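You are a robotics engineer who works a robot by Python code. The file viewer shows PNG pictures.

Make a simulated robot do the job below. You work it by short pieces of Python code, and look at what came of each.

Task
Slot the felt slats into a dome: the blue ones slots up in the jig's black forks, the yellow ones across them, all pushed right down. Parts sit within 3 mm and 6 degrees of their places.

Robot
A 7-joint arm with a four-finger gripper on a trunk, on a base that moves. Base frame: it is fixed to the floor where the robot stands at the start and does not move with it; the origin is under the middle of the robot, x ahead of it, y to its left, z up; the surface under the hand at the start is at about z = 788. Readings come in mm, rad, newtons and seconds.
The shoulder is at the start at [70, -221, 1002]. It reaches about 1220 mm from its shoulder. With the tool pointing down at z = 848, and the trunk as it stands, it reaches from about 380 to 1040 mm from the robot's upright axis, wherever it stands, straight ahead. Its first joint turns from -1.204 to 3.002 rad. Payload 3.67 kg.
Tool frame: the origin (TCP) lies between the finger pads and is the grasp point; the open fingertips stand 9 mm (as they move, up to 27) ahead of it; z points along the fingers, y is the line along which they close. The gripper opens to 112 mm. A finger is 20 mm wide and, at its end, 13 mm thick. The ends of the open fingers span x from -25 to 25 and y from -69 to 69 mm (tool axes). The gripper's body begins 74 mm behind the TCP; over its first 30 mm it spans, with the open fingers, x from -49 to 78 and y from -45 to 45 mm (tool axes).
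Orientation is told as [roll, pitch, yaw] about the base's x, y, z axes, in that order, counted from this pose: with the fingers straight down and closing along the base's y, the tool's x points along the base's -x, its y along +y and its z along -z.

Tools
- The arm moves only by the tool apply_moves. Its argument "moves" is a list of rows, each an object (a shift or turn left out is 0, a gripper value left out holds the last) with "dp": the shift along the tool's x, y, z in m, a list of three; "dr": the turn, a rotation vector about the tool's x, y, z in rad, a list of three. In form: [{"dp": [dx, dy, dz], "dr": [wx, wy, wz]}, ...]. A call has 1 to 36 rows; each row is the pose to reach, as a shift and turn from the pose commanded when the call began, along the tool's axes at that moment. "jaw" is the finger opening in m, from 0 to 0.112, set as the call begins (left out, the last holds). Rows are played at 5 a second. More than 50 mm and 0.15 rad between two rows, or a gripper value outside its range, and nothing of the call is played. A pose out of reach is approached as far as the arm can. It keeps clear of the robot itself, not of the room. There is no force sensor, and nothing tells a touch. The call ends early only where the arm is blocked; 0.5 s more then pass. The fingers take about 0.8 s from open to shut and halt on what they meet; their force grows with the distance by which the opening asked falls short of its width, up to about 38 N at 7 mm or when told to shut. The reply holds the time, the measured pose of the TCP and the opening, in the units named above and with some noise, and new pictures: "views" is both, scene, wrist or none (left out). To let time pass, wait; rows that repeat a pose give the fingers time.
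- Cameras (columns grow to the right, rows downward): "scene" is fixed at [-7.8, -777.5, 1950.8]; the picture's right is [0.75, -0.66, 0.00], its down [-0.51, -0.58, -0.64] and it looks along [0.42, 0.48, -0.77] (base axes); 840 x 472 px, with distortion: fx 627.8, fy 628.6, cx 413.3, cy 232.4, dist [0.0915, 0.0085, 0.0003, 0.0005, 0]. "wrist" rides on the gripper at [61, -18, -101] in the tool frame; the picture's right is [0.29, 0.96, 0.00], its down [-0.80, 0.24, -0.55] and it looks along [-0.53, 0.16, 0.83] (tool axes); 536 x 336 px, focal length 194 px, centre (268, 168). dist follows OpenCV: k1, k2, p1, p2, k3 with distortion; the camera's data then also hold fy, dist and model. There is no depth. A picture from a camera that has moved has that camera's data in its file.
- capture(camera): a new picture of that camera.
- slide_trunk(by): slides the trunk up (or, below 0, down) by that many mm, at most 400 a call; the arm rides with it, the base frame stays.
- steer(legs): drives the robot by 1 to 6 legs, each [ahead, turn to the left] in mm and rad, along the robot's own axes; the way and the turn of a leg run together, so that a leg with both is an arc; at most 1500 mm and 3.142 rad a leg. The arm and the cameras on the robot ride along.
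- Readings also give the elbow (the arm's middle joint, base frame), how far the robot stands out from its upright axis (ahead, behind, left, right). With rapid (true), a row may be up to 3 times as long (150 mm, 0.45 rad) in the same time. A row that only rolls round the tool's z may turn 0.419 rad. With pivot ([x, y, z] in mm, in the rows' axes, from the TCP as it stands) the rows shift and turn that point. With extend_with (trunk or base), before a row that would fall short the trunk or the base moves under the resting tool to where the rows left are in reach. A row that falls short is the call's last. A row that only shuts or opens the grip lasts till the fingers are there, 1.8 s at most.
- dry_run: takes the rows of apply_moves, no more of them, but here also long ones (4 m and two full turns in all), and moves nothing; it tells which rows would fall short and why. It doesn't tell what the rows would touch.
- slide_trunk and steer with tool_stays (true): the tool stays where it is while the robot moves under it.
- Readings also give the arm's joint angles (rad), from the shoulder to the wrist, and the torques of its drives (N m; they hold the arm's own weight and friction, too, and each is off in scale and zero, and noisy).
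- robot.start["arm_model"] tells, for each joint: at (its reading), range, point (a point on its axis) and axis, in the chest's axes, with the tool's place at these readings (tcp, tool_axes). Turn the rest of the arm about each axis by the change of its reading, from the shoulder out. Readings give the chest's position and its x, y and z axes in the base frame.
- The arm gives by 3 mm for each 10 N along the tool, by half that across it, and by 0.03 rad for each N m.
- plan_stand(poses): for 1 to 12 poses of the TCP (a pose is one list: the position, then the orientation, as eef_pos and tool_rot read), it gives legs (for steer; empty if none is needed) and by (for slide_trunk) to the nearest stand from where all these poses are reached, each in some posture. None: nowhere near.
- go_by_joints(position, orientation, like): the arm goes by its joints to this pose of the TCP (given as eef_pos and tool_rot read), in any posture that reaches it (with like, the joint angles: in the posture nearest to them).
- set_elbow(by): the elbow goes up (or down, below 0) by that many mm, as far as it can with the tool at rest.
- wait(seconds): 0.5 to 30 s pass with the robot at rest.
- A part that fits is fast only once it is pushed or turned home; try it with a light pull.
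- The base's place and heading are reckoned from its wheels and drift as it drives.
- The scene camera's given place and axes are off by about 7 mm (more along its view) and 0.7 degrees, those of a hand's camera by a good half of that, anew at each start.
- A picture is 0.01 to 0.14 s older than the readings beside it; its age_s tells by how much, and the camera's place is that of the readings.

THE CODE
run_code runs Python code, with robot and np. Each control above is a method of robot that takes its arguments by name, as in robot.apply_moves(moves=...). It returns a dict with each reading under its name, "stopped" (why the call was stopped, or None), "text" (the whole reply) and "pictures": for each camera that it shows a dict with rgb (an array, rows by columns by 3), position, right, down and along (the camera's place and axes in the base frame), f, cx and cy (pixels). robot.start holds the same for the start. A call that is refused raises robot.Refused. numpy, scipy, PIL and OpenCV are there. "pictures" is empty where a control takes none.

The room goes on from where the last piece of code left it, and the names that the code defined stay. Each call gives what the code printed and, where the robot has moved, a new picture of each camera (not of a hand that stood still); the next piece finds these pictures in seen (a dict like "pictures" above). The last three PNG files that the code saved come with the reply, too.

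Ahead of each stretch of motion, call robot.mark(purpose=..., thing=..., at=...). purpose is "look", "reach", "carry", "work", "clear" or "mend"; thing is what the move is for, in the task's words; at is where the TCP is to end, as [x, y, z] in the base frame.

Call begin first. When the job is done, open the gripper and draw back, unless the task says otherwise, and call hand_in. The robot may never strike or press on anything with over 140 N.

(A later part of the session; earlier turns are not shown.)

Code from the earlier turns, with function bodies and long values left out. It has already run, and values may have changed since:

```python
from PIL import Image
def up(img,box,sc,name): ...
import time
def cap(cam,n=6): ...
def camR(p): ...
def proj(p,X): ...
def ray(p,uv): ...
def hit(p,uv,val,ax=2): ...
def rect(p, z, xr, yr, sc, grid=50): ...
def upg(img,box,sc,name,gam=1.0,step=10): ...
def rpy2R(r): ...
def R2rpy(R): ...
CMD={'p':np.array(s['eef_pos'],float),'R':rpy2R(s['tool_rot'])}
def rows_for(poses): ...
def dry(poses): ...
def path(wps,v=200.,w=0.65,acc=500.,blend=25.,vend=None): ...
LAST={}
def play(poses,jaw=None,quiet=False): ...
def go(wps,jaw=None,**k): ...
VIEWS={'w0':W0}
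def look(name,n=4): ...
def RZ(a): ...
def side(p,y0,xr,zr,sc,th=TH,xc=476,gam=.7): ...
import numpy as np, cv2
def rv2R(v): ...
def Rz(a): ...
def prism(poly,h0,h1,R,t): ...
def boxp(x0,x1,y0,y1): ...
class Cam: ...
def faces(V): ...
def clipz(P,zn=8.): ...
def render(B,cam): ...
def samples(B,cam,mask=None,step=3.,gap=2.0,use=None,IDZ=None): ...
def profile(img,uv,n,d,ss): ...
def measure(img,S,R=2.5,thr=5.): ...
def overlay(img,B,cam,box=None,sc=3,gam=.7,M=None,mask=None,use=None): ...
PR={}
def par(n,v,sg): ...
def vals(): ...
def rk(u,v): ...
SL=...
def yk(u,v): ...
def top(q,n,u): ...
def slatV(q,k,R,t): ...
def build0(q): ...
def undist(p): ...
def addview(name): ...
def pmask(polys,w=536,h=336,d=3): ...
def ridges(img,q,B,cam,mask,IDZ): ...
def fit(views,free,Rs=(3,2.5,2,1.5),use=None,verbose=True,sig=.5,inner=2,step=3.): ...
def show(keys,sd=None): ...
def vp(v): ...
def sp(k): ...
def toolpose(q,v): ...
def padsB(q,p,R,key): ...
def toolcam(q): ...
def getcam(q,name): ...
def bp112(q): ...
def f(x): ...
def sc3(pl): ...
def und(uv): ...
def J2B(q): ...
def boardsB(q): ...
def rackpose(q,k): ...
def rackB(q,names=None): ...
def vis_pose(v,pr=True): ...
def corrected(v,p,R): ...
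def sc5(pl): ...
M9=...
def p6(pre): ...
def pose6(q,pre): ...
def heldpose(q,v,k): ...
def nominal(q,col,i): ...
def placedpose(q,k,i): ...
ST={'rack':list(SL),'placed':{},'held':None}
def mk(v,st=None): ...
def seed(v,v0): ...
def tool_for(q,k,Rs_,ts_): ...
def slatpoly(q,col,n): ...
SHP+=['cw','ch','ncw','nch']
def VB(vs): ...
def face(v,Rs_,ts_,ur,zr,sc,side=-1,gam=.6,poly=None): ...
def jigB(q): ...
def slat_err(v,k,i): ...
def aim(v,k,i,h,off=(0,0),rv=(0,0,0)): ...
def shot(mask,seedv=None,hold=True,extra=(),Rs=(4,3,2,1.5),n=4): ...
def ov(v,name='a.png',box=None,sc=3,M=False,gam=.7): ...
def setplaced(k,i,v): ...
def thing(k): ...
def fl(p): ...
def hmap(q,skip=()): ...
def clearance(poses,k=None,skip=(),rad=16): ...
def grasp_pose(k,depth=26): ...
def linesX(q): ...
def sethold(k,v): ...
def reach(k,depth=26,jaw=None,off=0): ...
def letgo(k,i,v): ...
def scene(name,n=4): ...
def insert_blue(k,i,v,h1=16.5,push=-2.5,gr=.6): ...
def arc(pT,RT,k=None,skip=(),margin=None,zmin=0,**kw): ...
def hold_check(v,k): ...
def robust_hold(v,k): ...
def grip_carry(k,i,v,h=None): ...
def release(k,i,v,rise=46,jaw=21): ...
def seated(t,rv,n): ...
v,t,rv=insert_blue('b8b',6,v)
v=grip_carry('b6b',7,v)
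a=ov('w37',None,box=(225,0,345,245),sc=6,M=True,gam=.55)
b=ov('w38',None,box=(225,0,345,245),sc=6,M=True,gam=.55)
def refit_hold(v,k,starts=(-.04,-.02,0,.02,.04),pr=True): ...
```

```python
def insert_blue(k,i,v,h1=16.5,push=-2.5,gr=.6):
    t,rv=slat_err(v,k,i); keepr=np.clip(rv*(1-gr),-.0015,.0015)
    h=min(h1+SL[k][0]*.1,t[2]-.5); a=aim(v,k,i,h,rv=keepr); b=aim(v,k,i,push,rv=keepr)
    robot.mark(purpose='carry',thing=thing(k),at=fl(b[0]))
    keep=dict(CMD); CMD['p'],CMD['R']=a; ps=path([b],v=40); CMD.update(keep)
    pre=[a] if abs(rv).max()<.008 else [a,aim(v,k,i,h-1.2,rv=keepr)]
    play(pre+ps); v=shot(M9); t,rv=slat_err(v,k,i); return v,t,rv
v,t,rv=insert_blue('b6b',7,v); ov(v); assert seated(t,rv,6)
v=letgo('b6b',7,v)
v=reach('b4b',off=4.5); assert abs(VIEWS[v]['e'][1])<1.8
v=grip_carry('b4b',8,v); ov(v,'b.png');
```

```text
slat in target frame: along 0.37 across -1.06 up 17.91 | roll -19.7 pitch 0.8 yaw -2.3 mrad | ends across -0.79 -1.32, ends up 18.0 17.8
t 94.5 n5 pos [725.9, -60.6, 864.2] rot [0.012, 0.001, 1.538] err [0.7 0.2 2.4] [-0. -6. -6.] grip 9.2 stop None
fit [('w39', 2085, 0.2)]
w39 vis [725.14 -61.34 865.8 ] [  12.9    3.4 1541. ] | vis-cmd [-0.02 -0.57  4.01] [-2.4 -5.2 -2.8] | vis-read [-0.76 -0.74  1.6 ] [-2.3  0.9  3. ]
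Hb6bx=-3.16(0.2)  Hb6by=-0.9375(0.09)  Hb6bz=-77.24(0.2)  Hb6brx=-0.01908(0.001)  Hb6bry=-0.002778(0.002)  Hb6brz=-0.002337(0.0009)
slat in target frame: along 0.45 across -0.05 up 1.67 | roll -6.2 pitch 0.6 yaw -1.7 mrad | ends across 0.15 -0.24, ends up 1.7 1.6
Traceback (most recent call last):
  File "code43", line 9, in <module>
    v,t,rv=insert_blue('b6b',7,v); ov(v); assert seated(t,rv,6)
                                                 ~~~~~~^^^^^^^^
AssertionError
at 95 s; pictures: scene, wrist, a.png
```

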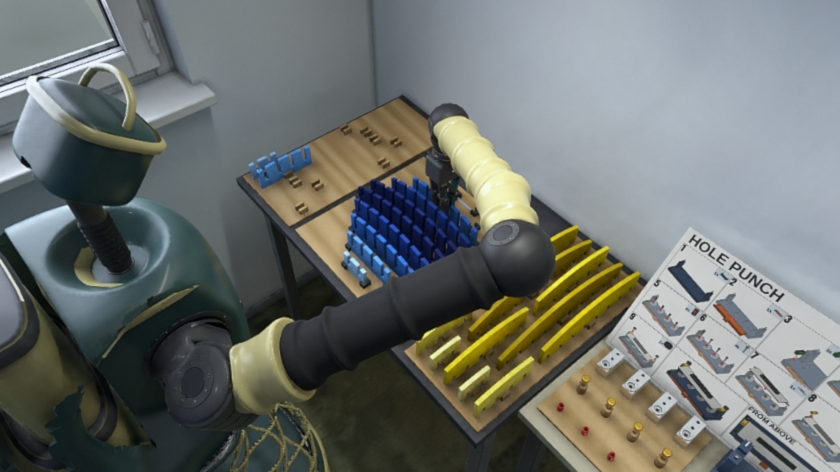

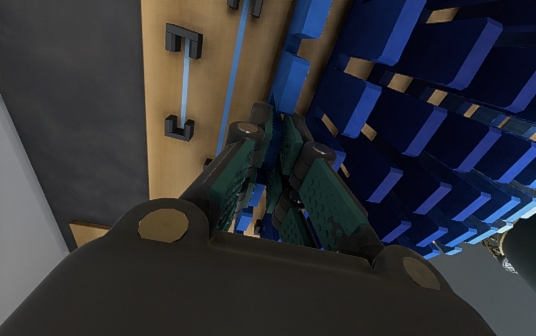

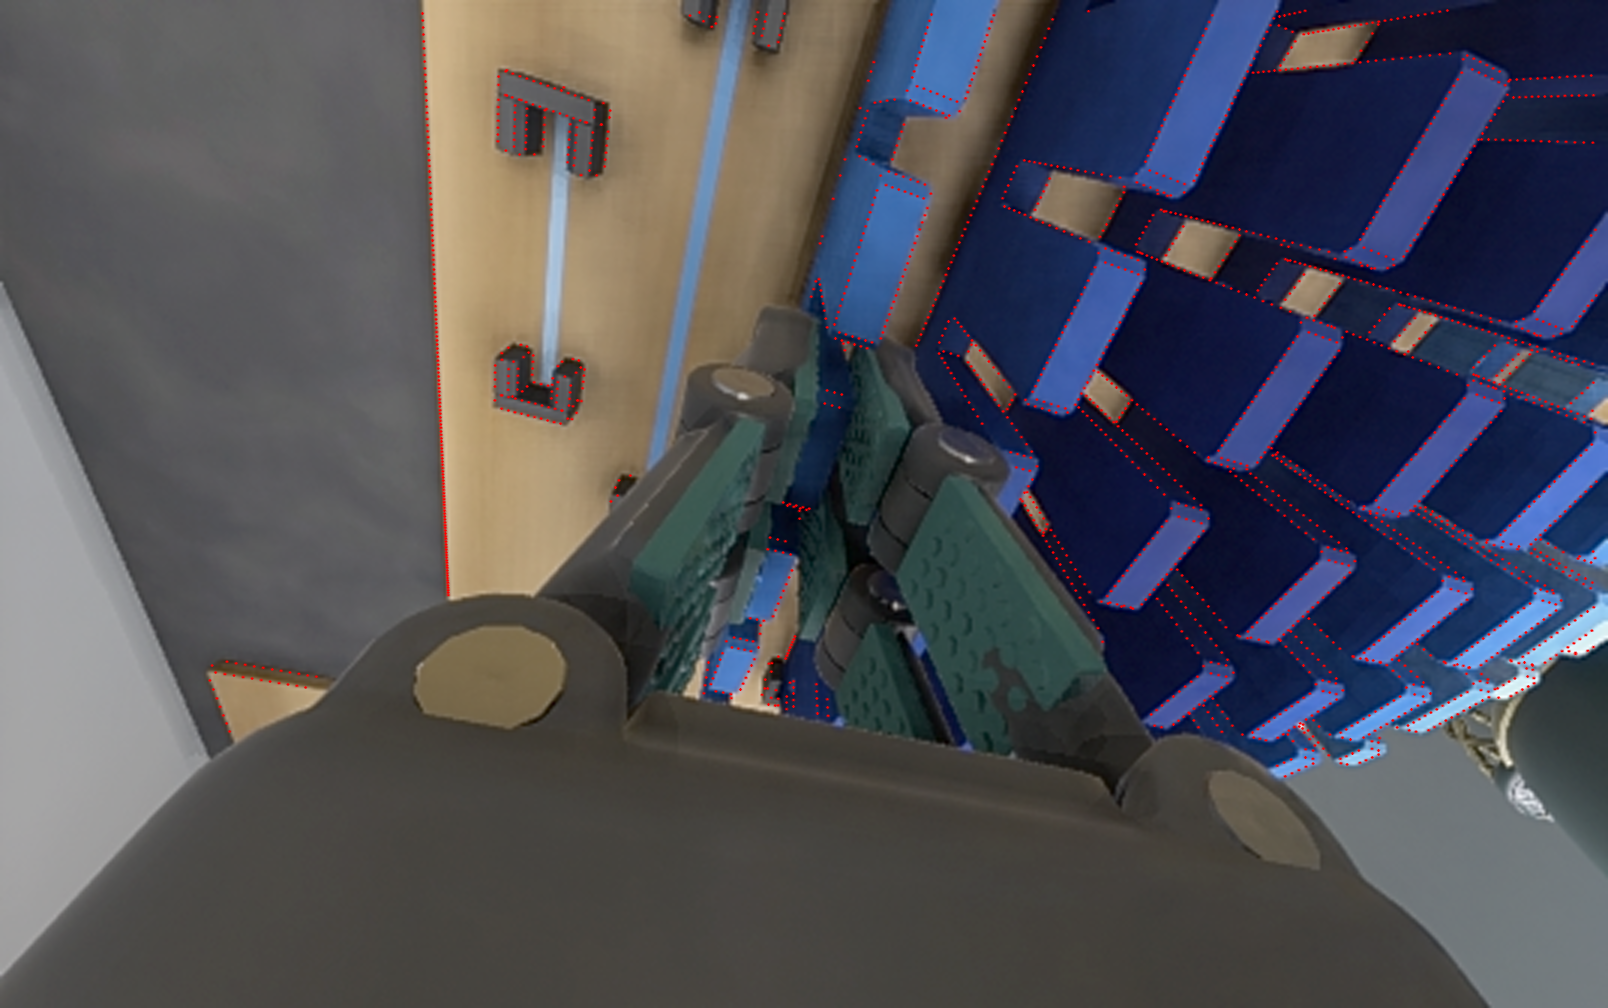

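```python
k='b6b'
sd=fit([(v,VIEWS[v]['bf'])],vp(v),Rs=(4,3,3,2.5,2,1.5),use=lambda n:n!=k); vis_pose(v); slat_err(v,k,7)
def resid_by_body(v):
    M=VIEWS[v]['M']; print([(M['names'][i],int((M['bi']==i).sum()),round(float(np.median(abs(M['r'][M['bi']==i]))),2)) for i in np.unique(M['bi']) if (M['bi']==i).sum()>25])
resid_by_body(v)
ov(v,box=(300,0,536,260),sc=5,M=True,gam=.5);
```

```text
fit [('w39', 1294, 0.2)]
w39 vis [725.15 -61.36 865.82] [  12.8    3.3 1540.9] | vis-cmd [-0.01 -0.58  4.02] [-2.4 -5.3 -2.8] | vis-read [-0.75 -0.76  1.62] [-2.3  0.9  2.9]
slat in target frame: along 0.43 across -0.06 up 1.69 | roll -6.3 pitch 0.6 yaw -1.8 mrad | ends across 0.14 -0.27, ends up 1.8 1.6
[('jig', 142, 0.11), ('b4a', 63, 0.26), ('b6a', 103, 0.25), ('b8a', 129, 0.22), ('b10a', 205, 0.18), ('b10b', 254, 0.22), ('b8b', 215, 0.17)]
at 95 s; pictures: a.png
```

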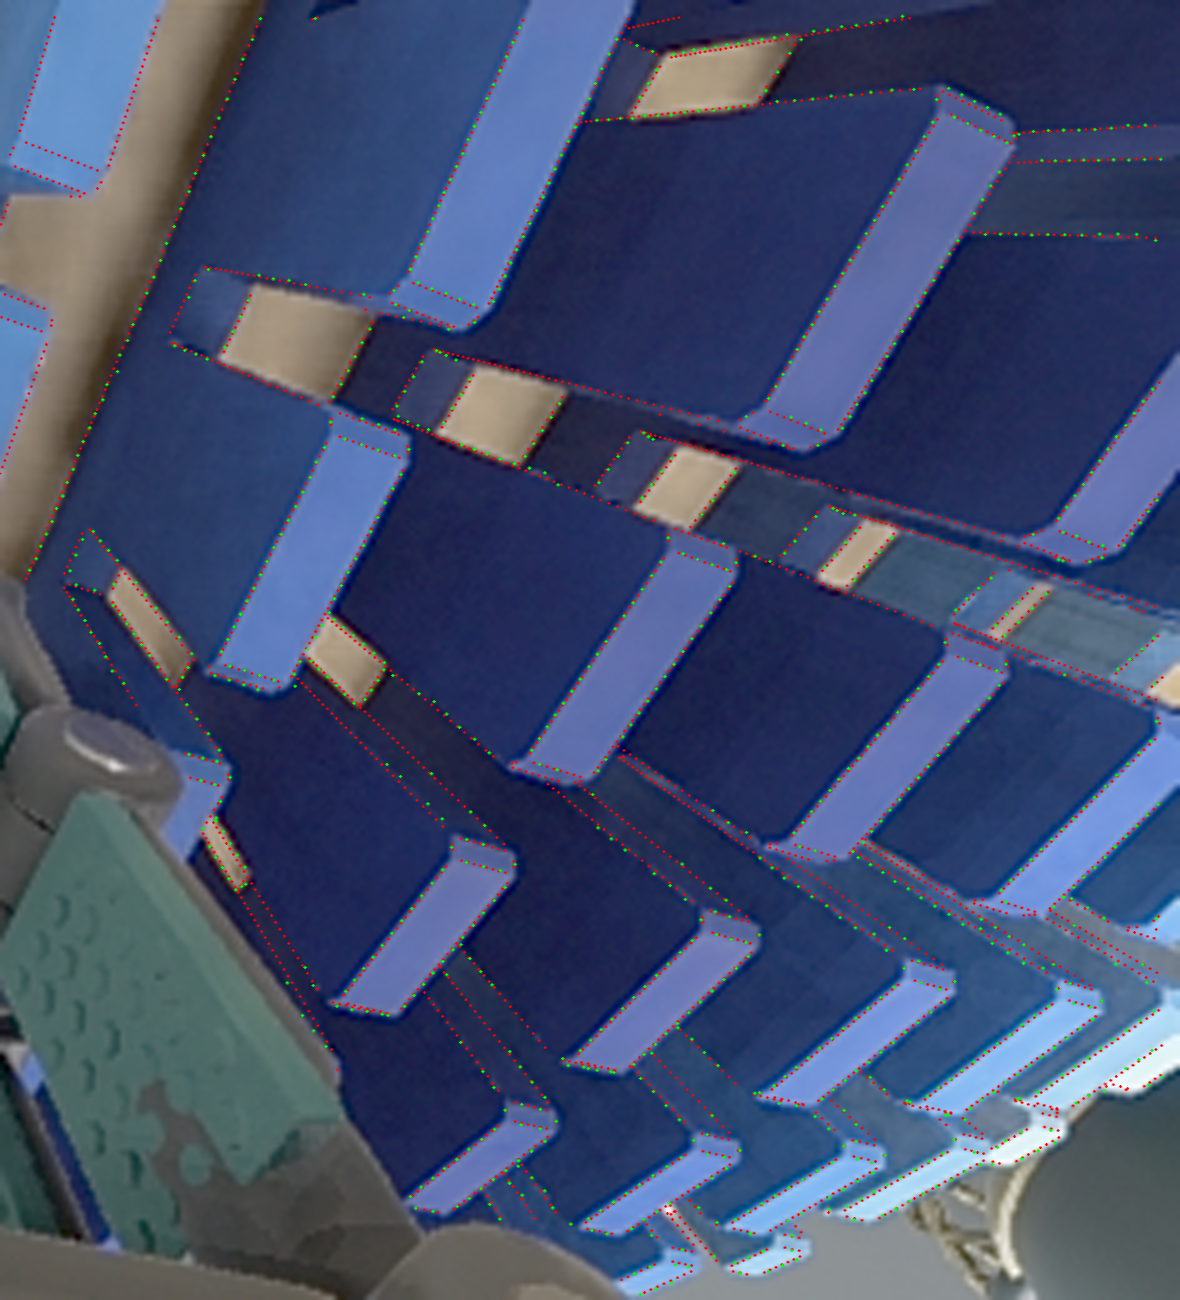

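```python
robot.mark(purpose='work',thing=thing(k),at=fl(CMD['p']-[0,0,1]))
print(LAST['joint torques'])
r=go([(CMD['p']+[0,0,-3],CMD['R'])],v=40); print(r['joint torques'])
v=shot(M9); t,rv=slat_err(v,k,7); ov(v,box=(225,0,345,245),sc=6,M=True,gam=.55);
```

```text
[37.39, -1.65, 16.32, -6.47, -0.1, 0.78, 0.01]
t 94.9 n1 pos [725.6, -60.6, 864.2] rot [0.008, 0.002, 1.54] err [0.4 0.2 5.4] [ -1. -10.  -4.] grip 9.2 stop None
[34.99, -3.06, 12.17, -4.4, -0.14, -0.26, 0.01]
fit [('w40', 2070, 0.2)]
w40 vis [725.16 -61.41 864.56] [  10.8    3.2 1541. ] | vis-cmd [ 0.01 -0.64  5.77] [-2.3 -7.3 -2.8] | vis-read [-0.44 -0.81  0.36] [-1.1  2.8  0.9]
Hb6bx=-3.172(0.2)  Hb6by=-0.7942(0.1)  Hb6bz=-77.24(0.2)  Hb6brx=-0.01606(0.002)  Hb6bry=-0.002433(0.002)  Hb6brz=-0.002937(0.0008)
slat in target frame: along 0.38 across -0.09 up 0.43 | roll -5.3 pitch 0.8 yaw -2.3 mrad | ends across 0.18 -0.35, ends up 0.5 0.3
at 95 s; pictures: scene, wrist, a.png
```

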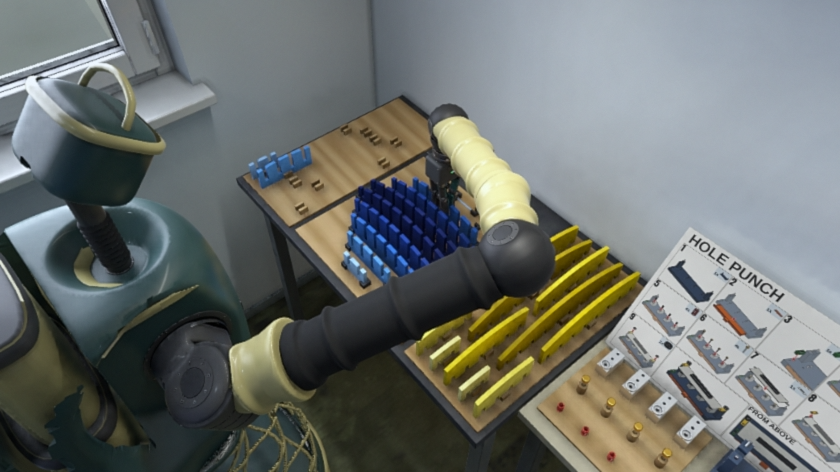

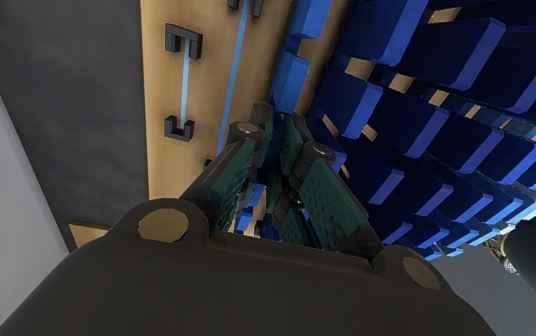

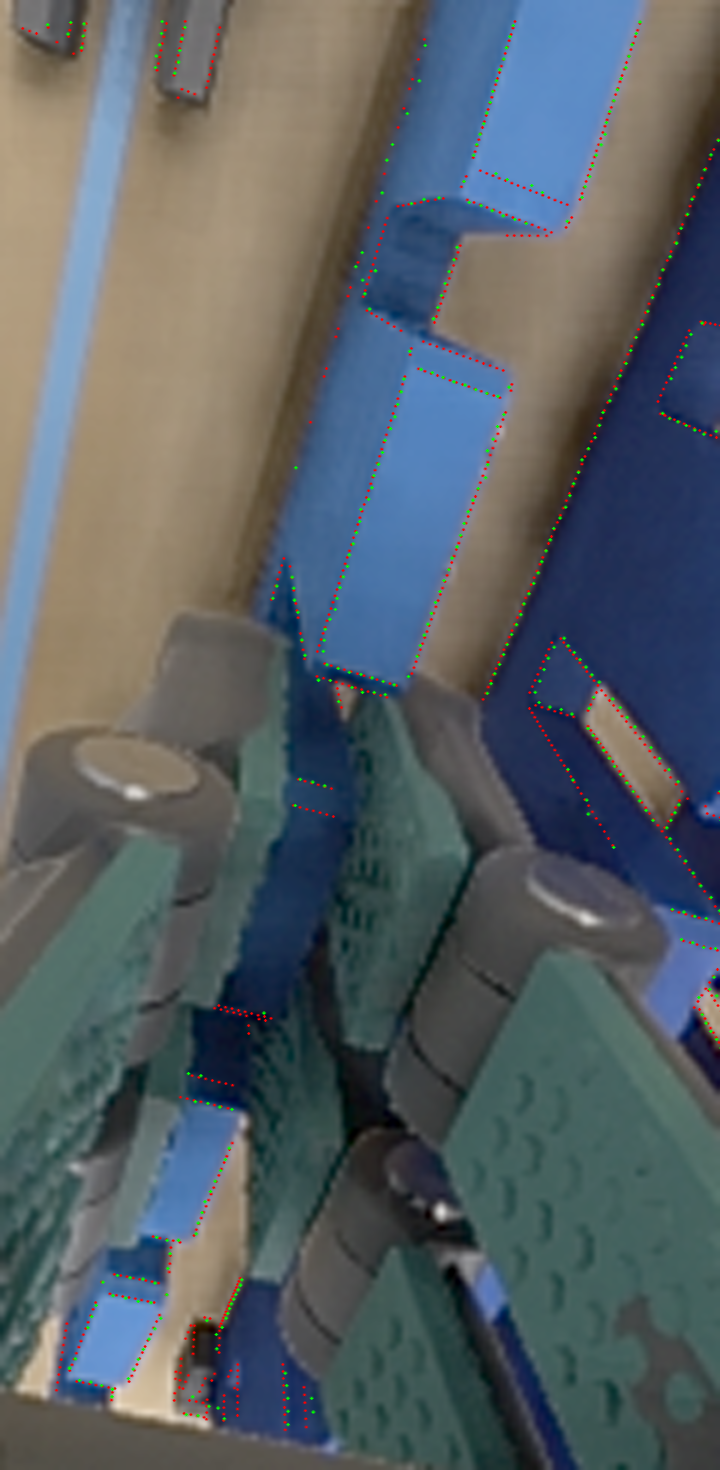

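```python
v=letgo('b6b',7,v)
v=reach('b4b',off=4.5); assert abs(VIEWS[v]['e'][1])<1.8
v=grip_carry('b4b',8,v); ov(v,'b.png');
```

```text
slat in target frame: along 0.38 across -0.09 up 0.43 | roll -5.3 pitch 0.8 yaw -2.3 mrad | ends across 0.18 -0.35, ends up 0.5 0.3
t 96.4 n5 pos [725.1, -60.9, 909.5] rot [0.017, 0.001, 1.542] err [-0.1 -0.1 -0.1] [ 0. -1. -2.] grip 21.0 stop None
fit [('w41', 2336, 0.16)]
w41 vis [724.68 -61.97 910.24] [  18.1   -0.2 1541.5] | vis-cmd [-0.48 -1.19  0.68] [ 1.3 -0.1 -2.3] | vis-read [-0.42 -1.07  0.74] [ 1.2  1.1 -0.5]
Qb6bx=0.4095(0.2)  Qb6by=-0.1667(0.2)  Qb6bz=0.5165(0.2)  Qb6brx=-0.0007693(0.003)  Qb6bry=0.0003822(0.002)  Qb6brz=-0.002057(0.0009)
t 100.2 n17 pos [526.0, 317.8, 850.4] rot [0.001, 0.003, -0.033] err [-1.1  0.9 -1.2] [ 1.  3. -1.] grip 21.0 stop None
fit [('w42', 1527, 0.21)]
w42 vis [526.73 316.68 850.55] [ -1.5   4.  -30.6] | vis-cmd [-0.34 -0.18 -1.  ] [-1.4  4.1  1.8] | vis-read [ 0.73 -1.12  0.15] [-2.5  1.1  2.5]
b4bx=-118.89  b4by=375.95  b4bth=9.379e-05
slat in hand frame [ -3.9    0.38 -63.61] [ 1.5 -4.   0.2]
t 100.7 n1 pos [526.2, 317.8, 850.4] rot [0.001, 0.003, -0.033] err [-0.9  0.9 -1.2] [ 1.  3. -1.] grip 9.2 stop None
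21 top 968.0 every row is in reach
t 105.4 n21 pos [764.2, -60.7, 870.5] rot [-0.002, 0.006, 1.546] err [ 1.4  0.4 -0.2] [-2. -2.  4.] grip 9.2 stop None
fit [('w43', 2104, 0.18)]
w43 vis [763.83 -62.13 870.16] [  -2.7    6.  1543.8] | vis-cmd [ 1.01 -1.03 -0.53] [-2.  -2.7  1.5] | vis-read [-0.37 -1.43 -0.34] [ 0.  -0.7 -2.2]
fit [('w43', 2105, 0.17)]
Hb4bx=-4.215(0.1)  Hb4by=-0.06967(0.1)  Hb4bz=-64.10(0.1)  Hb4brx=-0.004302(0.002)  Hb4bry=-0.002254(0.002)  Hb4brz=-0.001881(0.001)
score 0.79 prior [ -3.9048   0.     -63.6065   0.      -0.004   -0.002 ]
slat in target frame: along -0.34 across -1.06 up 19.20 | roll -7.1 pitch 3.6 yaw 1.6 mrad | ends across -1.19 -0.94, ends up 19.5 18.9
at 105 s; pictures: scene, wrist, b.png
```

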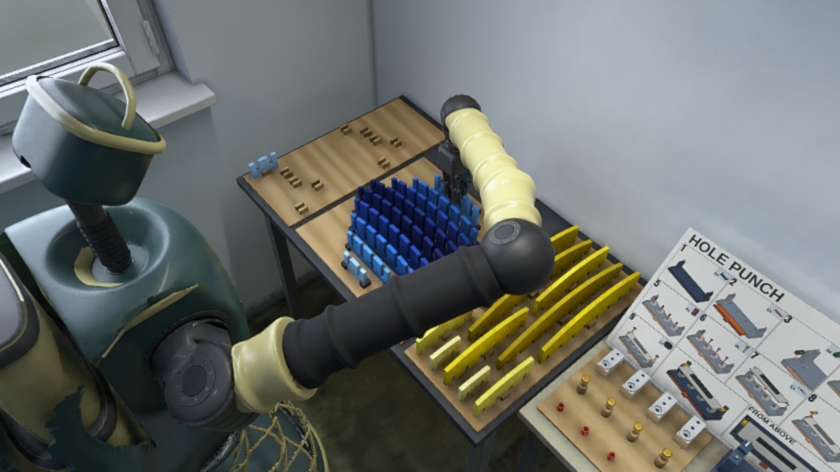

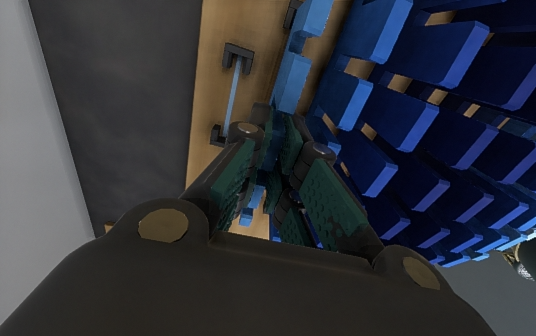

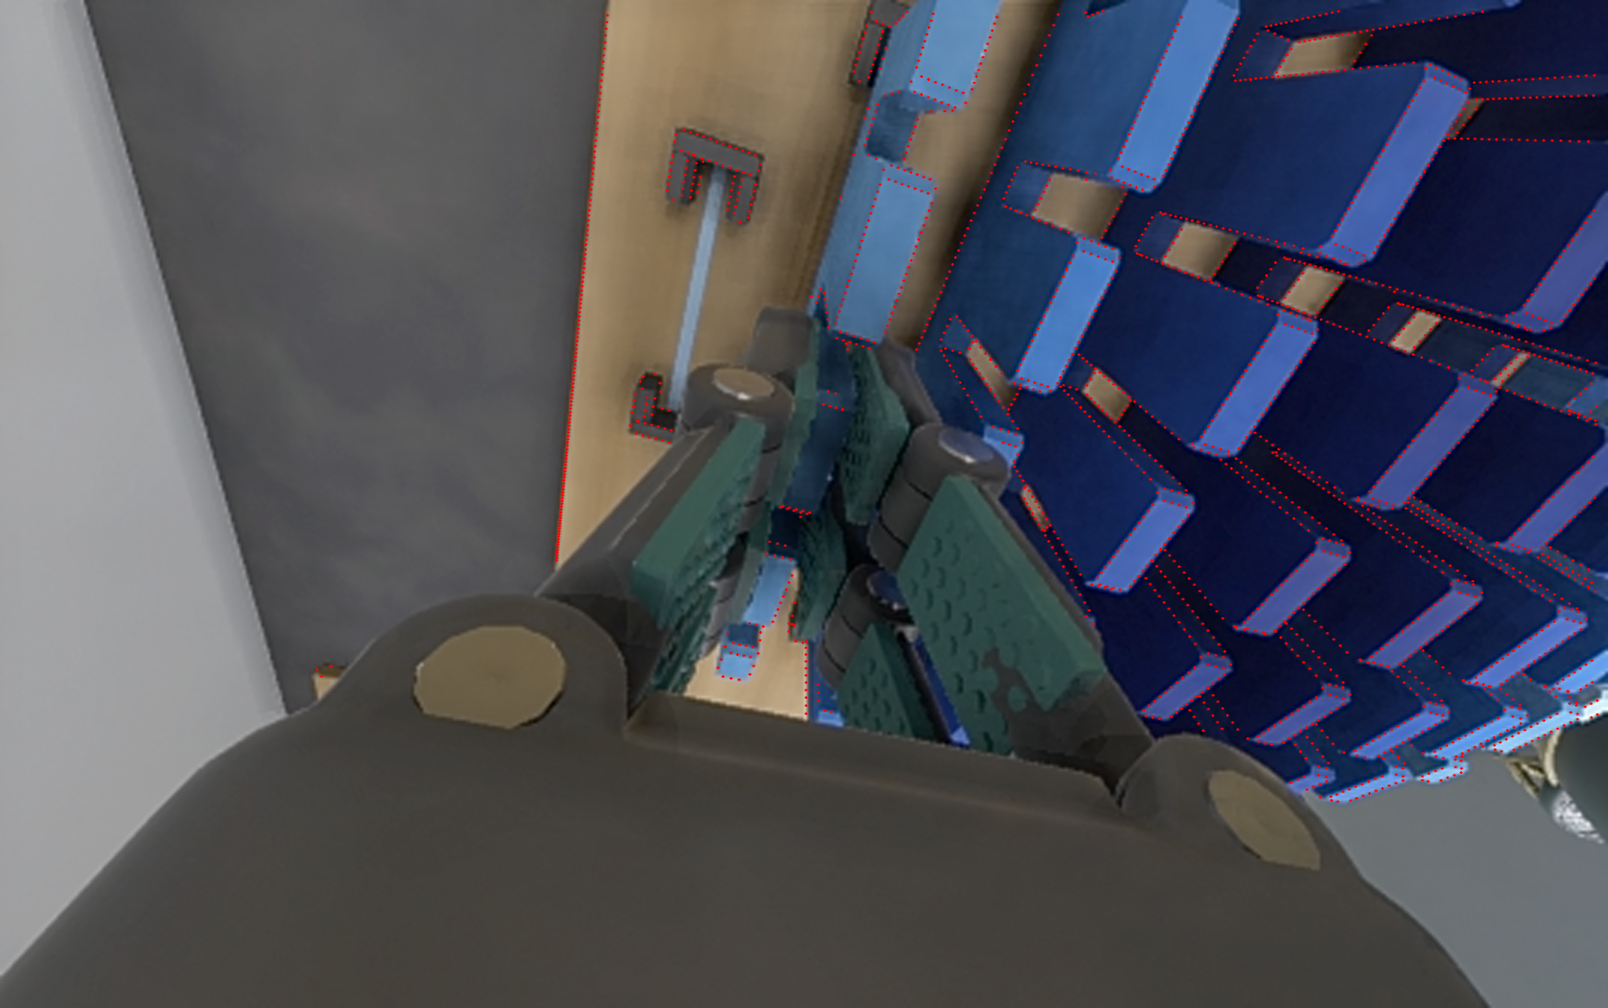

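```python
v,t,rv=insert_blue('b4b',8,v,push=-4); assert seated(t,rv,4)
v=letgo('b4b',8,v)
v=reach('b2b',off=4.5); assert abs(VIEWS[v]['e'][1])<1.8
v=grip_carry('b2b',9,v); ov(v,'b.png');
```

```text
slat in target frame: along -0.34 across -1.06 up 19.20 | roll -7.1 pitch 3.6 yaw 1.6 mrad | ends across -1.19 -0.94, ends up 19.5 18.9
t 106.4 n4 pos [763.6, -59.6, 851.0] rot [0.001, 0.002, 1.545] err [1.5 1.3 3.5] [-0. -5.  4.] grip 9.2 stop None
fit [('w44', 2014, 0.18)]
w44 vis [763.05 -61.9  851.33] [   2.4    3.1 1542. ] | vis-cmd [ 0.91 -1.03  3.83] [-1.3 -3.1  0.6] | vis-read [-0.55 -2.3   0.33] [-1.   1.5 -3. ]
Hb4bx=-4.334(0.1)  Hb4by=-0.04941(0.1)  Hb4bz=-64.04(0.1)  Hb4brx=-0.003268(0.002)  Hb4bry=-0.0001858(0.002)  Hb4brz=-0.002419(0.001)
slat in target frame: along -0.08 across 0.09 up 0.41 | roll -0.8 pitch 2.9 yaw -0.8 mrad | ends across 0.15 0.03, ends up 0.6 0.2
slat in target frame: along -0.08 across 0.09 up 0.41 | roll -0.8 pitch 2.9 yaw -0.8 mrad | ends across 0.15 0.03, ends up 0.6 0.2
t 107.9 n5 pos [762.5, -62.1, 895.5] rot [0.001, 0.0, 1.545] err [ 0.4 -1.2 -0.8] [ 2. -5.  4.] grip 21.5 stop None
fit [('w45', 2105, 0.17)]
w45 vis [761.94 -62.5  895.46] [   1.4    2.  1543.5] | vis-cmd [-0.19 -1.63 -0.87] [-0.3 -4.2  2.2] | vis-read [-0.56 -0.4  -0.04] [-2.   0.5 -1.5]
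Qb4bx=0.008904(0.1)  Qb4by=0.1054(0.2)  Qb4bz=0.5443(0.2)  Qb4brx=-0.00157(0.003)  Qb4bry=5.123e-05(0.002)  Qb4brz=-0.0004318(0.001)
t 111.8 n18 pos [491.8, 361.8, 837.8] rot [0.001, 0.003, -0.029] err [ 1.5  0.8 -0.1] [1. 3. 2.] grip 21.5 stop None
fit [('w46', 1025, 0.26)]
w46 vis [490.33 360.52 836.47] [ -0.9   2.9 -28.2] | vis-cmd [ 0.01 -0.44 -1.47] [-0.8  3.   2.7] | vis-read [-1.47 -1.28 -1.33] [-1.9 -0.   0.8]
b2bx=-156.84  b2by=418.83  b2bth=-0.0001145
slat in hand frame [ -4.25   0.51 -49.52] [ 0.9 -2.9 -2.4]
t 112.4 n1 pos [491.9, 361.8, 837.8] rot [0.001, 0.003, -0.029] err [ 1.6  0.8 -0.1] [1. 3. 2.] grip 9.3 stop None
21 top 947.0 every row is in reach
t 117.0 n21 pos [801.5, -61.3, 855.1] rot [-0.002, 0.0, 1.539] err [ 0.7  0.7 -0.9] [ 3. -2. -3.] grip 9.3 stop None
fit [('w47', 1787, 0.18)]
w47 vis [800.9  -62.98 855.42] [  -1.5    1.8 1538.7] | vis-cmd [ 0.08 -0.96 -0.59] [ 1.1 -1.5 -3.7] | vis-read [-0.6  -1.68  0.32] [-1.7  0.6 -0.3]
fit [('w47', 1790, 0.17)]
Hb2bx=-3.215(0.3)  Hb2by=0.03759(0.2)  Hb2bz=-49.46(0.2)  Hb2brx=0.0008651(0.004)  Hb2bry=-0.04824(0.004)  Hb2brz=-0.002621(0.002)
score 0.81 prior [ -4.2476   0.     -49.5212   0.      -0.0029  -0.002 ]
slat in target frame: along 1.23 across 0.09 up 19.07 | roll -0.7 pitch -46.6 yaw -4.3 mrad | ends across 0.26 -0.07, ends up 17.3 20.8
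at 117 s; pictures: scene, wrist, b.png
```

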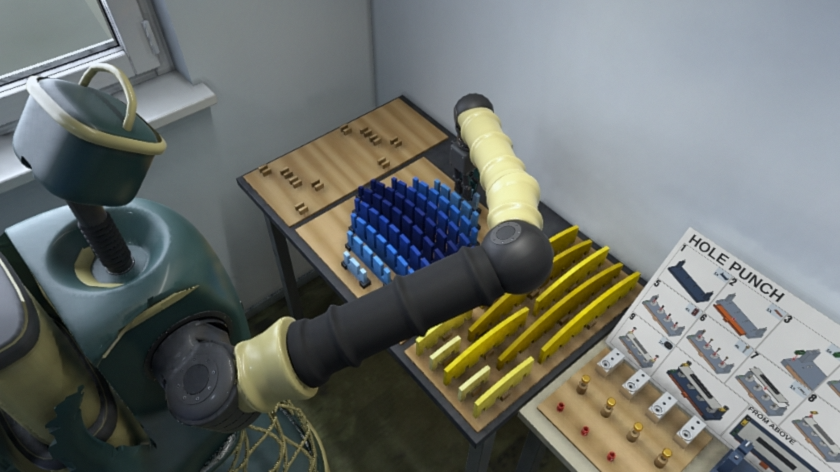

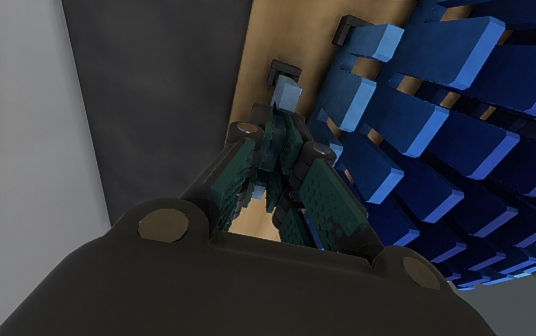

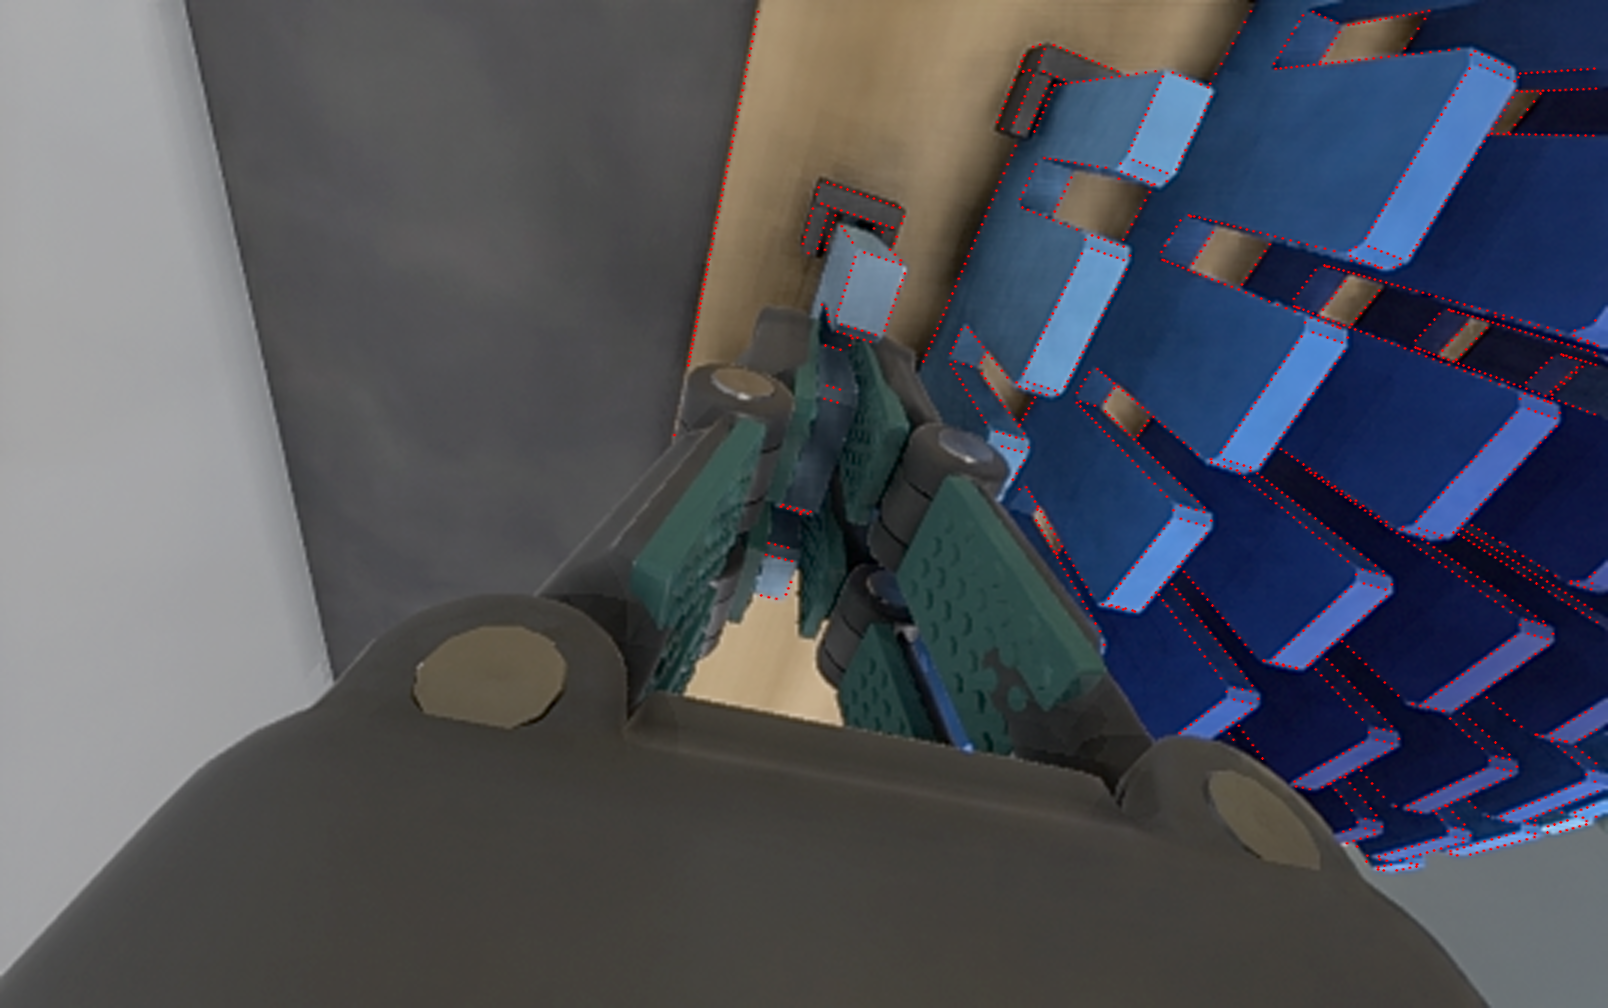

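```python
k='b2b'; robot.mark(purpose='mend',thing=thing(k),at=fl(aim(v,k,9,16.5)[0]))
t,rv=slat_err(v,k,9)
r=go([aim(v,k,9,16.5,rv=[0,0,rv[2]*.4])],v=40,w=.12)
v=shot(M9); t,rv=slat_err(v,k,9)
if abs(t[0])<.9 and abs(rv[1])<.012:
    v,t,rv=insert_blue(k,9,v,push=-4); ov(v);
```

```text
slat in target frame: along 1.23 across 0.09 up 19.07 | roll -0.7 pitch -46.6 yaw -4.3 mrad | ends across 0.26 -0.07, ends up 17.3 20.8
t 118.2 n3 pos [801.6, -61.1, 852.1] rot [0.002, 0.05, 1.546] err [ 0.6 -0.1 -1.1] [-0.  1.  1.] grip 9.3 stop None
fit [('w48', 1893, 0.17)]
w48 vis [801.43 -61.98 852.99] [   1.2   51.9 1544. ] | vis-cmd [ 0.47 -1.02 -0.24] [-2.4  0.5 -1.1] | vis-read [-0.17 -0.88  0.89] [-1.9 -0.8 -2. ]
Hb2bx=-3.444(0.4)  Hb2by=-0.07889(0.3)  Hb2bz=-49.26(0.3)  Hb2brx=-0.0006353(0.007)  Hb2bry=-0.04567(0.006)  Hb2brz=-0.002491(0.002)
slat in target frame: along -0.45 across -0.42 up 17.07 | roll 0.4 pitch 6.2 yaw 1.1 mrad | ends across -0.46 -0.37, ends up 17.3 16.8
slat in target frame: along -0.45 across -0.42 up 17.07 | roll 0.4 pitch 6.2 yaw 1.1 mrad | ends across -0.46 -0.37, ends up 17.3 16.8
t 119.3 n4 pos [801.0, -60.3, 835.1] rot [-0.005, 0.052, 1.542] err [0.5 0.4 2.9] [-7. -5. -2.] grip 9.3 stop None
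fit [('w49', 1865, 0.17)]
w49 vis [800.75 -61.59 836.64] [  -5.1   52.6 1545.2] | vis-cmd [ 0.21 -0.86  4.45] [-8.  -5.3  1.2] | vis-read [-0.25 -1.29  1.54] [-0.6 -0.1  3.2]
Hb2bx=-3.166(0.3)  Hb2by=-0.0857(0.2)  Hb2bz=-49.56(0.3)  Hb2brx=-0.004085(0.005)  Hb2bry=-0.0482(0.004)  Hb2brz=-0.001954(0.002)
slat in target frame: along 0.15 across -0.05 up 0.41 | roll -9.2 pitch 4.4 yaw 3.3 mrad | ends across -0.18 0.07, ends up 0.6 0.2
at 119 s; pictures: scene, wrist, a.png
```

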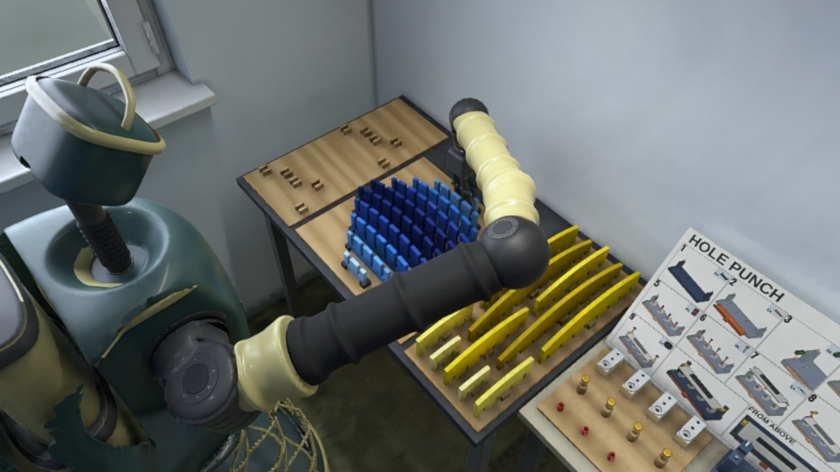

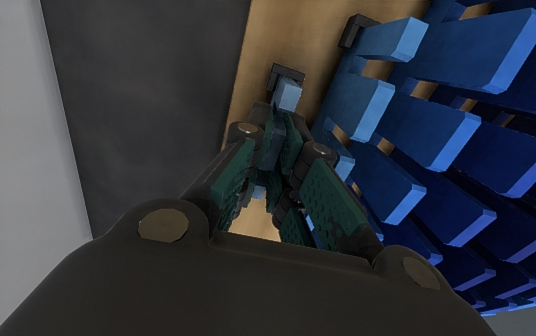

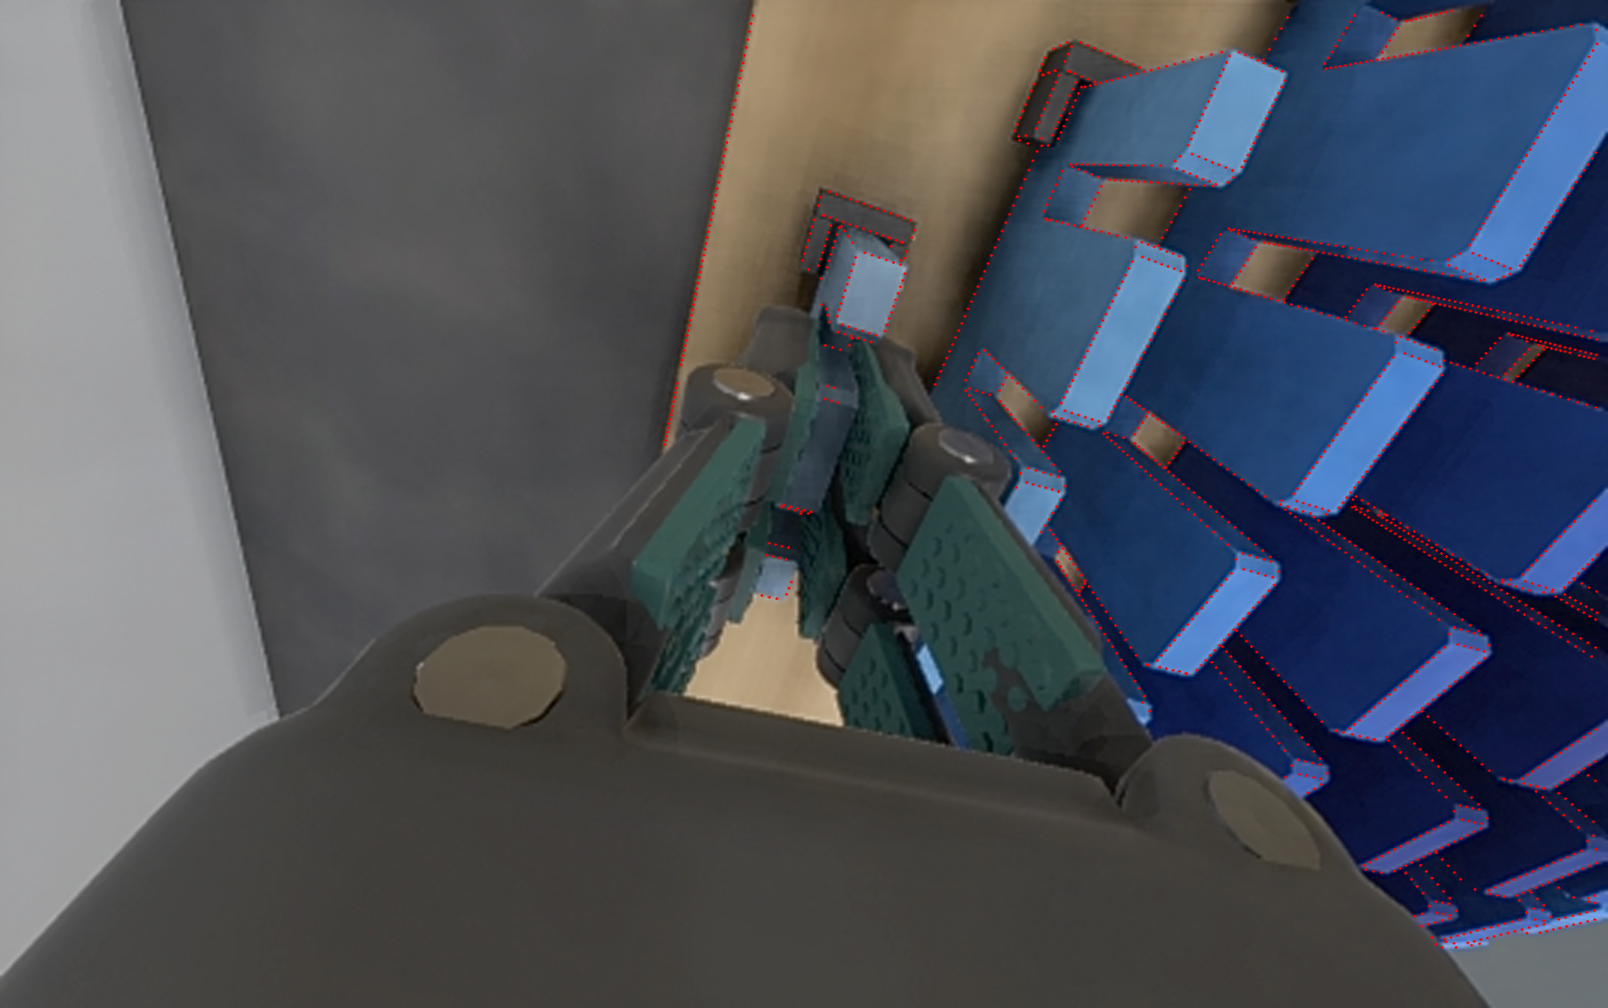

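```python
assert seated(t,rv,2)
v=letgo('b2b',9,v)
BL=list(ST['placed']); t0=time.time()
for k in BL:
    for a,mu in zip(p6('Q'+k),[0,0,.3,0,0,0]): PR[a][1]=mu
vs=['w14','w19','w24','w28','w32','w36','w41','w45',v]
sd=fit(VB(vs),sum([p6('Q'+k) for k in BL],[])+sum([vp(x) for x in vs],[])+['T','E','sw','hs','H0','ka','kb','cw','ch'],Rs=(1.5,1.5)); print(time.time()-t0)
for k in BL: print(k,np.round([PR[a][0]*(1000 if 'r' in a[-2] else 1) for a in p6('Q'+k)],2),np.round([sd[a] for a in p6('Q'+k)[:3]],2))
show(SHP); print(LAST['text'])
```

```text
slat in target frame: along 0.15 across -0.05 up 0.41 | roll -9.2 pitch 4.4 yaw 3.3 mrad | ends across -0.18 0.07, ends up 0.6 0.2
t 120.7 n5 pos [801.2, -61.0, 881.0] rot [0.003, 0.045, 1.543] err [ 0.7 -0.3 -0.6] [-0.  3. -1.] grip 21.2 stop None
fit [('w50', 1907, 0.16)]
w50 vis [800.99 -61.63 881.58] [   3.1   47.  1545. ] | vis-cmd [ 0.45 -0.9  -0.05] [-2.2  2.7  0.5] | vis-read [-0.21 -0.63  0.58] [-2.   0.1  2. ]
Qb2bx=0.4573(0.1)  Qb2by=0.05271(0.2)  Qb2bz=0.5076(0.3)  Qb2brx=-0.0001399(0.003)  Qb2bry=0.0002816(0.002)  Qb2brz=0.001128(0.003)
fit [('w14', 828, 0.12), ('w19', 996, 0.14), ('w24', 1236, 0.15), ('w28', 1338, 0.13), ('w32', 1460, 0.15), ('w36', 1529, 0.15), ('w41', 1547, 0.14), ('w45', 1403, 0.15), ('w50', 1259, 0.14)]
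34.694952726364136
b2a [-0.06  0.15  0.5   3.98 -0.44 -5.55] [0.1  0.14 0.19]
b4a [ 0.33  0.31  0.46  4.06  0.18 -2.74] [0.07 0.09 0.1 ]
b6a [0.2  0.14 0.32 2.19 0.43 2.16] [0.05 0.08 0.08]
b8a [ 0.69  0.45  0.37  2.52 -0.1  -1.12] [0.06 0.07 0.08]
b10a [ 0.25  0.35  0.43  2.37  0.13 -2.03] [0.06 0.07 0.08]
b10b [-0.34  0.3   0.45  1.82  0.49 -1.3 ] [0.06 0.07 0.09]
b8b [ 0.15  0.43  0.53  0.7  -0.02 -0.63] [0.06 0.07 0.09]
b6b [ 0.35  0.08  0.54 -0.41  0.19 -0.29] [0.06 0.08 0.12]
b4b [-0.1   0.21  0.67 -1.68  0.25 -0.14] [0.09 0.11 0.18]
b2b [ 0.49  0.16  0.44 -0.27  0.04  1.4 ] [0.18 0.19 0.4 ]
T=8.9  E=18.80  sw=5.018  hs=19.36  H0=84.83  ka=34.51  kb=-0.3548  nw=5.142  hn=20.52  bz=0.06414  yz=0.08222  hl=11.80  hw=6.415  hh=15.48  hg=1.311  cw=1.861  ch=2.093  ncw=1.216  nch=1.69
t: 120.7
eef_pos: [801.2, -61.0, 881.0]
tool_rot: [0.003, 0.045, 1.543]
grip_width: 21.2
joint angles: [2.005, 0.464, 1.138, 1.573, -1.197, -1.398, -0.559]
joint torques: [45.2, -1.73, 18.75, -6.98, -0.14, -0.19, 0.09]
elbow: [510.6, -423.9, 1189.3]
joints allow a turn about the tool's z of: [4.363, -2.443]
trunk travel left (down, up): [-450.0, 390.0]
robot x, y, heading: [-2.1, 4.4, -0.001]
stands out: [861.0, 280.0, 300.0, 519.0]
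chest position: [0.7, 0.2, 1001.8]
chest axes: [[1.0, 0.0, -0.0001], [0.0, 1.0, 0.0001], [0.0001, -0.0001, 1.0]]
at 121 s; pictures: scene, wrist
```

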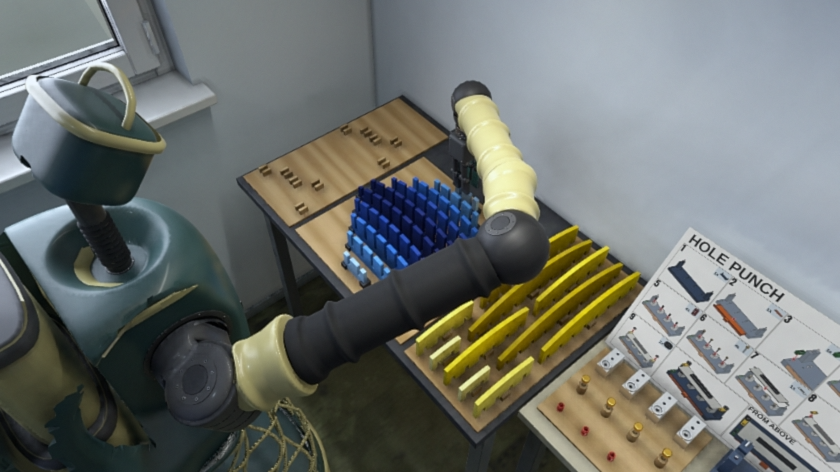

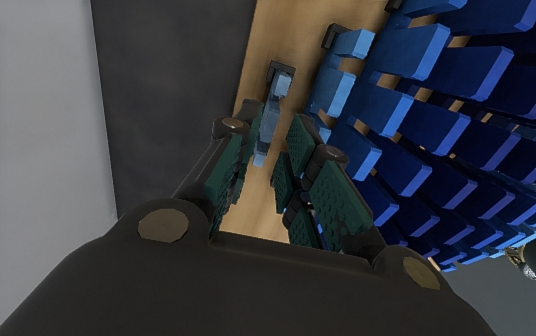

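```python
for k in BL:
    for a in p6('Q'+k): PR[a][1]=PR[a][0]; PR[a][2]=(.003 if 'r' in a[-2] else .35)
    PR['Q'+k+'ry'][2]=.002; PR['Q'+k+'rz'][2]=.3/(19*SL[k][0])
print('sheet',getcam(vals(),'s2').hit(und((607,343)),785).round(),getcam(vals(),'s2').hit(und((690,228)),945,0).round())
v=reach('y4a',depth=11); ov(v); print(LAST['text'])
```

```text
sheet [ 750. -543.  785.] [ 945. -531.  995.]
t 125.2 n17 pos [504.3, -304.6, 867.3] rot [-0.003, 0.0, -0.031] err [0.8 1.  0.7] [-3.  0. -1.] grip 21.2 stop None
fit [('w51', 2768, 0.16)]
w51 vis [ 502.98 -305.45  866.96] [ -3.1   0.7 -30.6] | vis-cmd [-0.47  0.14  0.32] [-3.1  0.8 -0.1] | vis-read [-1.32 -0.85 -0.34] [-0.1  0.7  0.4]
y4ax=-119.13  y4ay=-246.89  y4ath=-0.0002819
slat in hand frame [  0.44   0.25 -79.98] [ 3.1 -0.7 -0.1]
t: 125.2
eef_pos: [504.3, -304.6, 867.3]
tool_rot: [-0.003, 0.0, -0.031]
grip_width: 21.2
joint angles: [2.454, 1.185, 0.798, 2.36, -1.312, -1.415, 1.061]
joint torques: [22.53, -20.82, 16.84, -4.89, 0.05, 0.11, -0.05]
elbow: [228.9, -691.4, 1154.6]
joints allow a turn about the tool's z of: [1.92, -4.014]
trunk travel left (down, up): [-450.0, 390.0]
robot x, y, heading: [-2.1, 4.4, -0.001]
stands out: [563.0, 280.0, 300.0, 785.0]
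chest position: [-0.5, -1.7, 1001.1]
chest axes: [[1.0, 0.0, -0.0002], [0.0, 1.0, 0.0005], [0.0002, -0.0005, 1.0]]
at 125 s; pictures: scene, wrist, a.png
```

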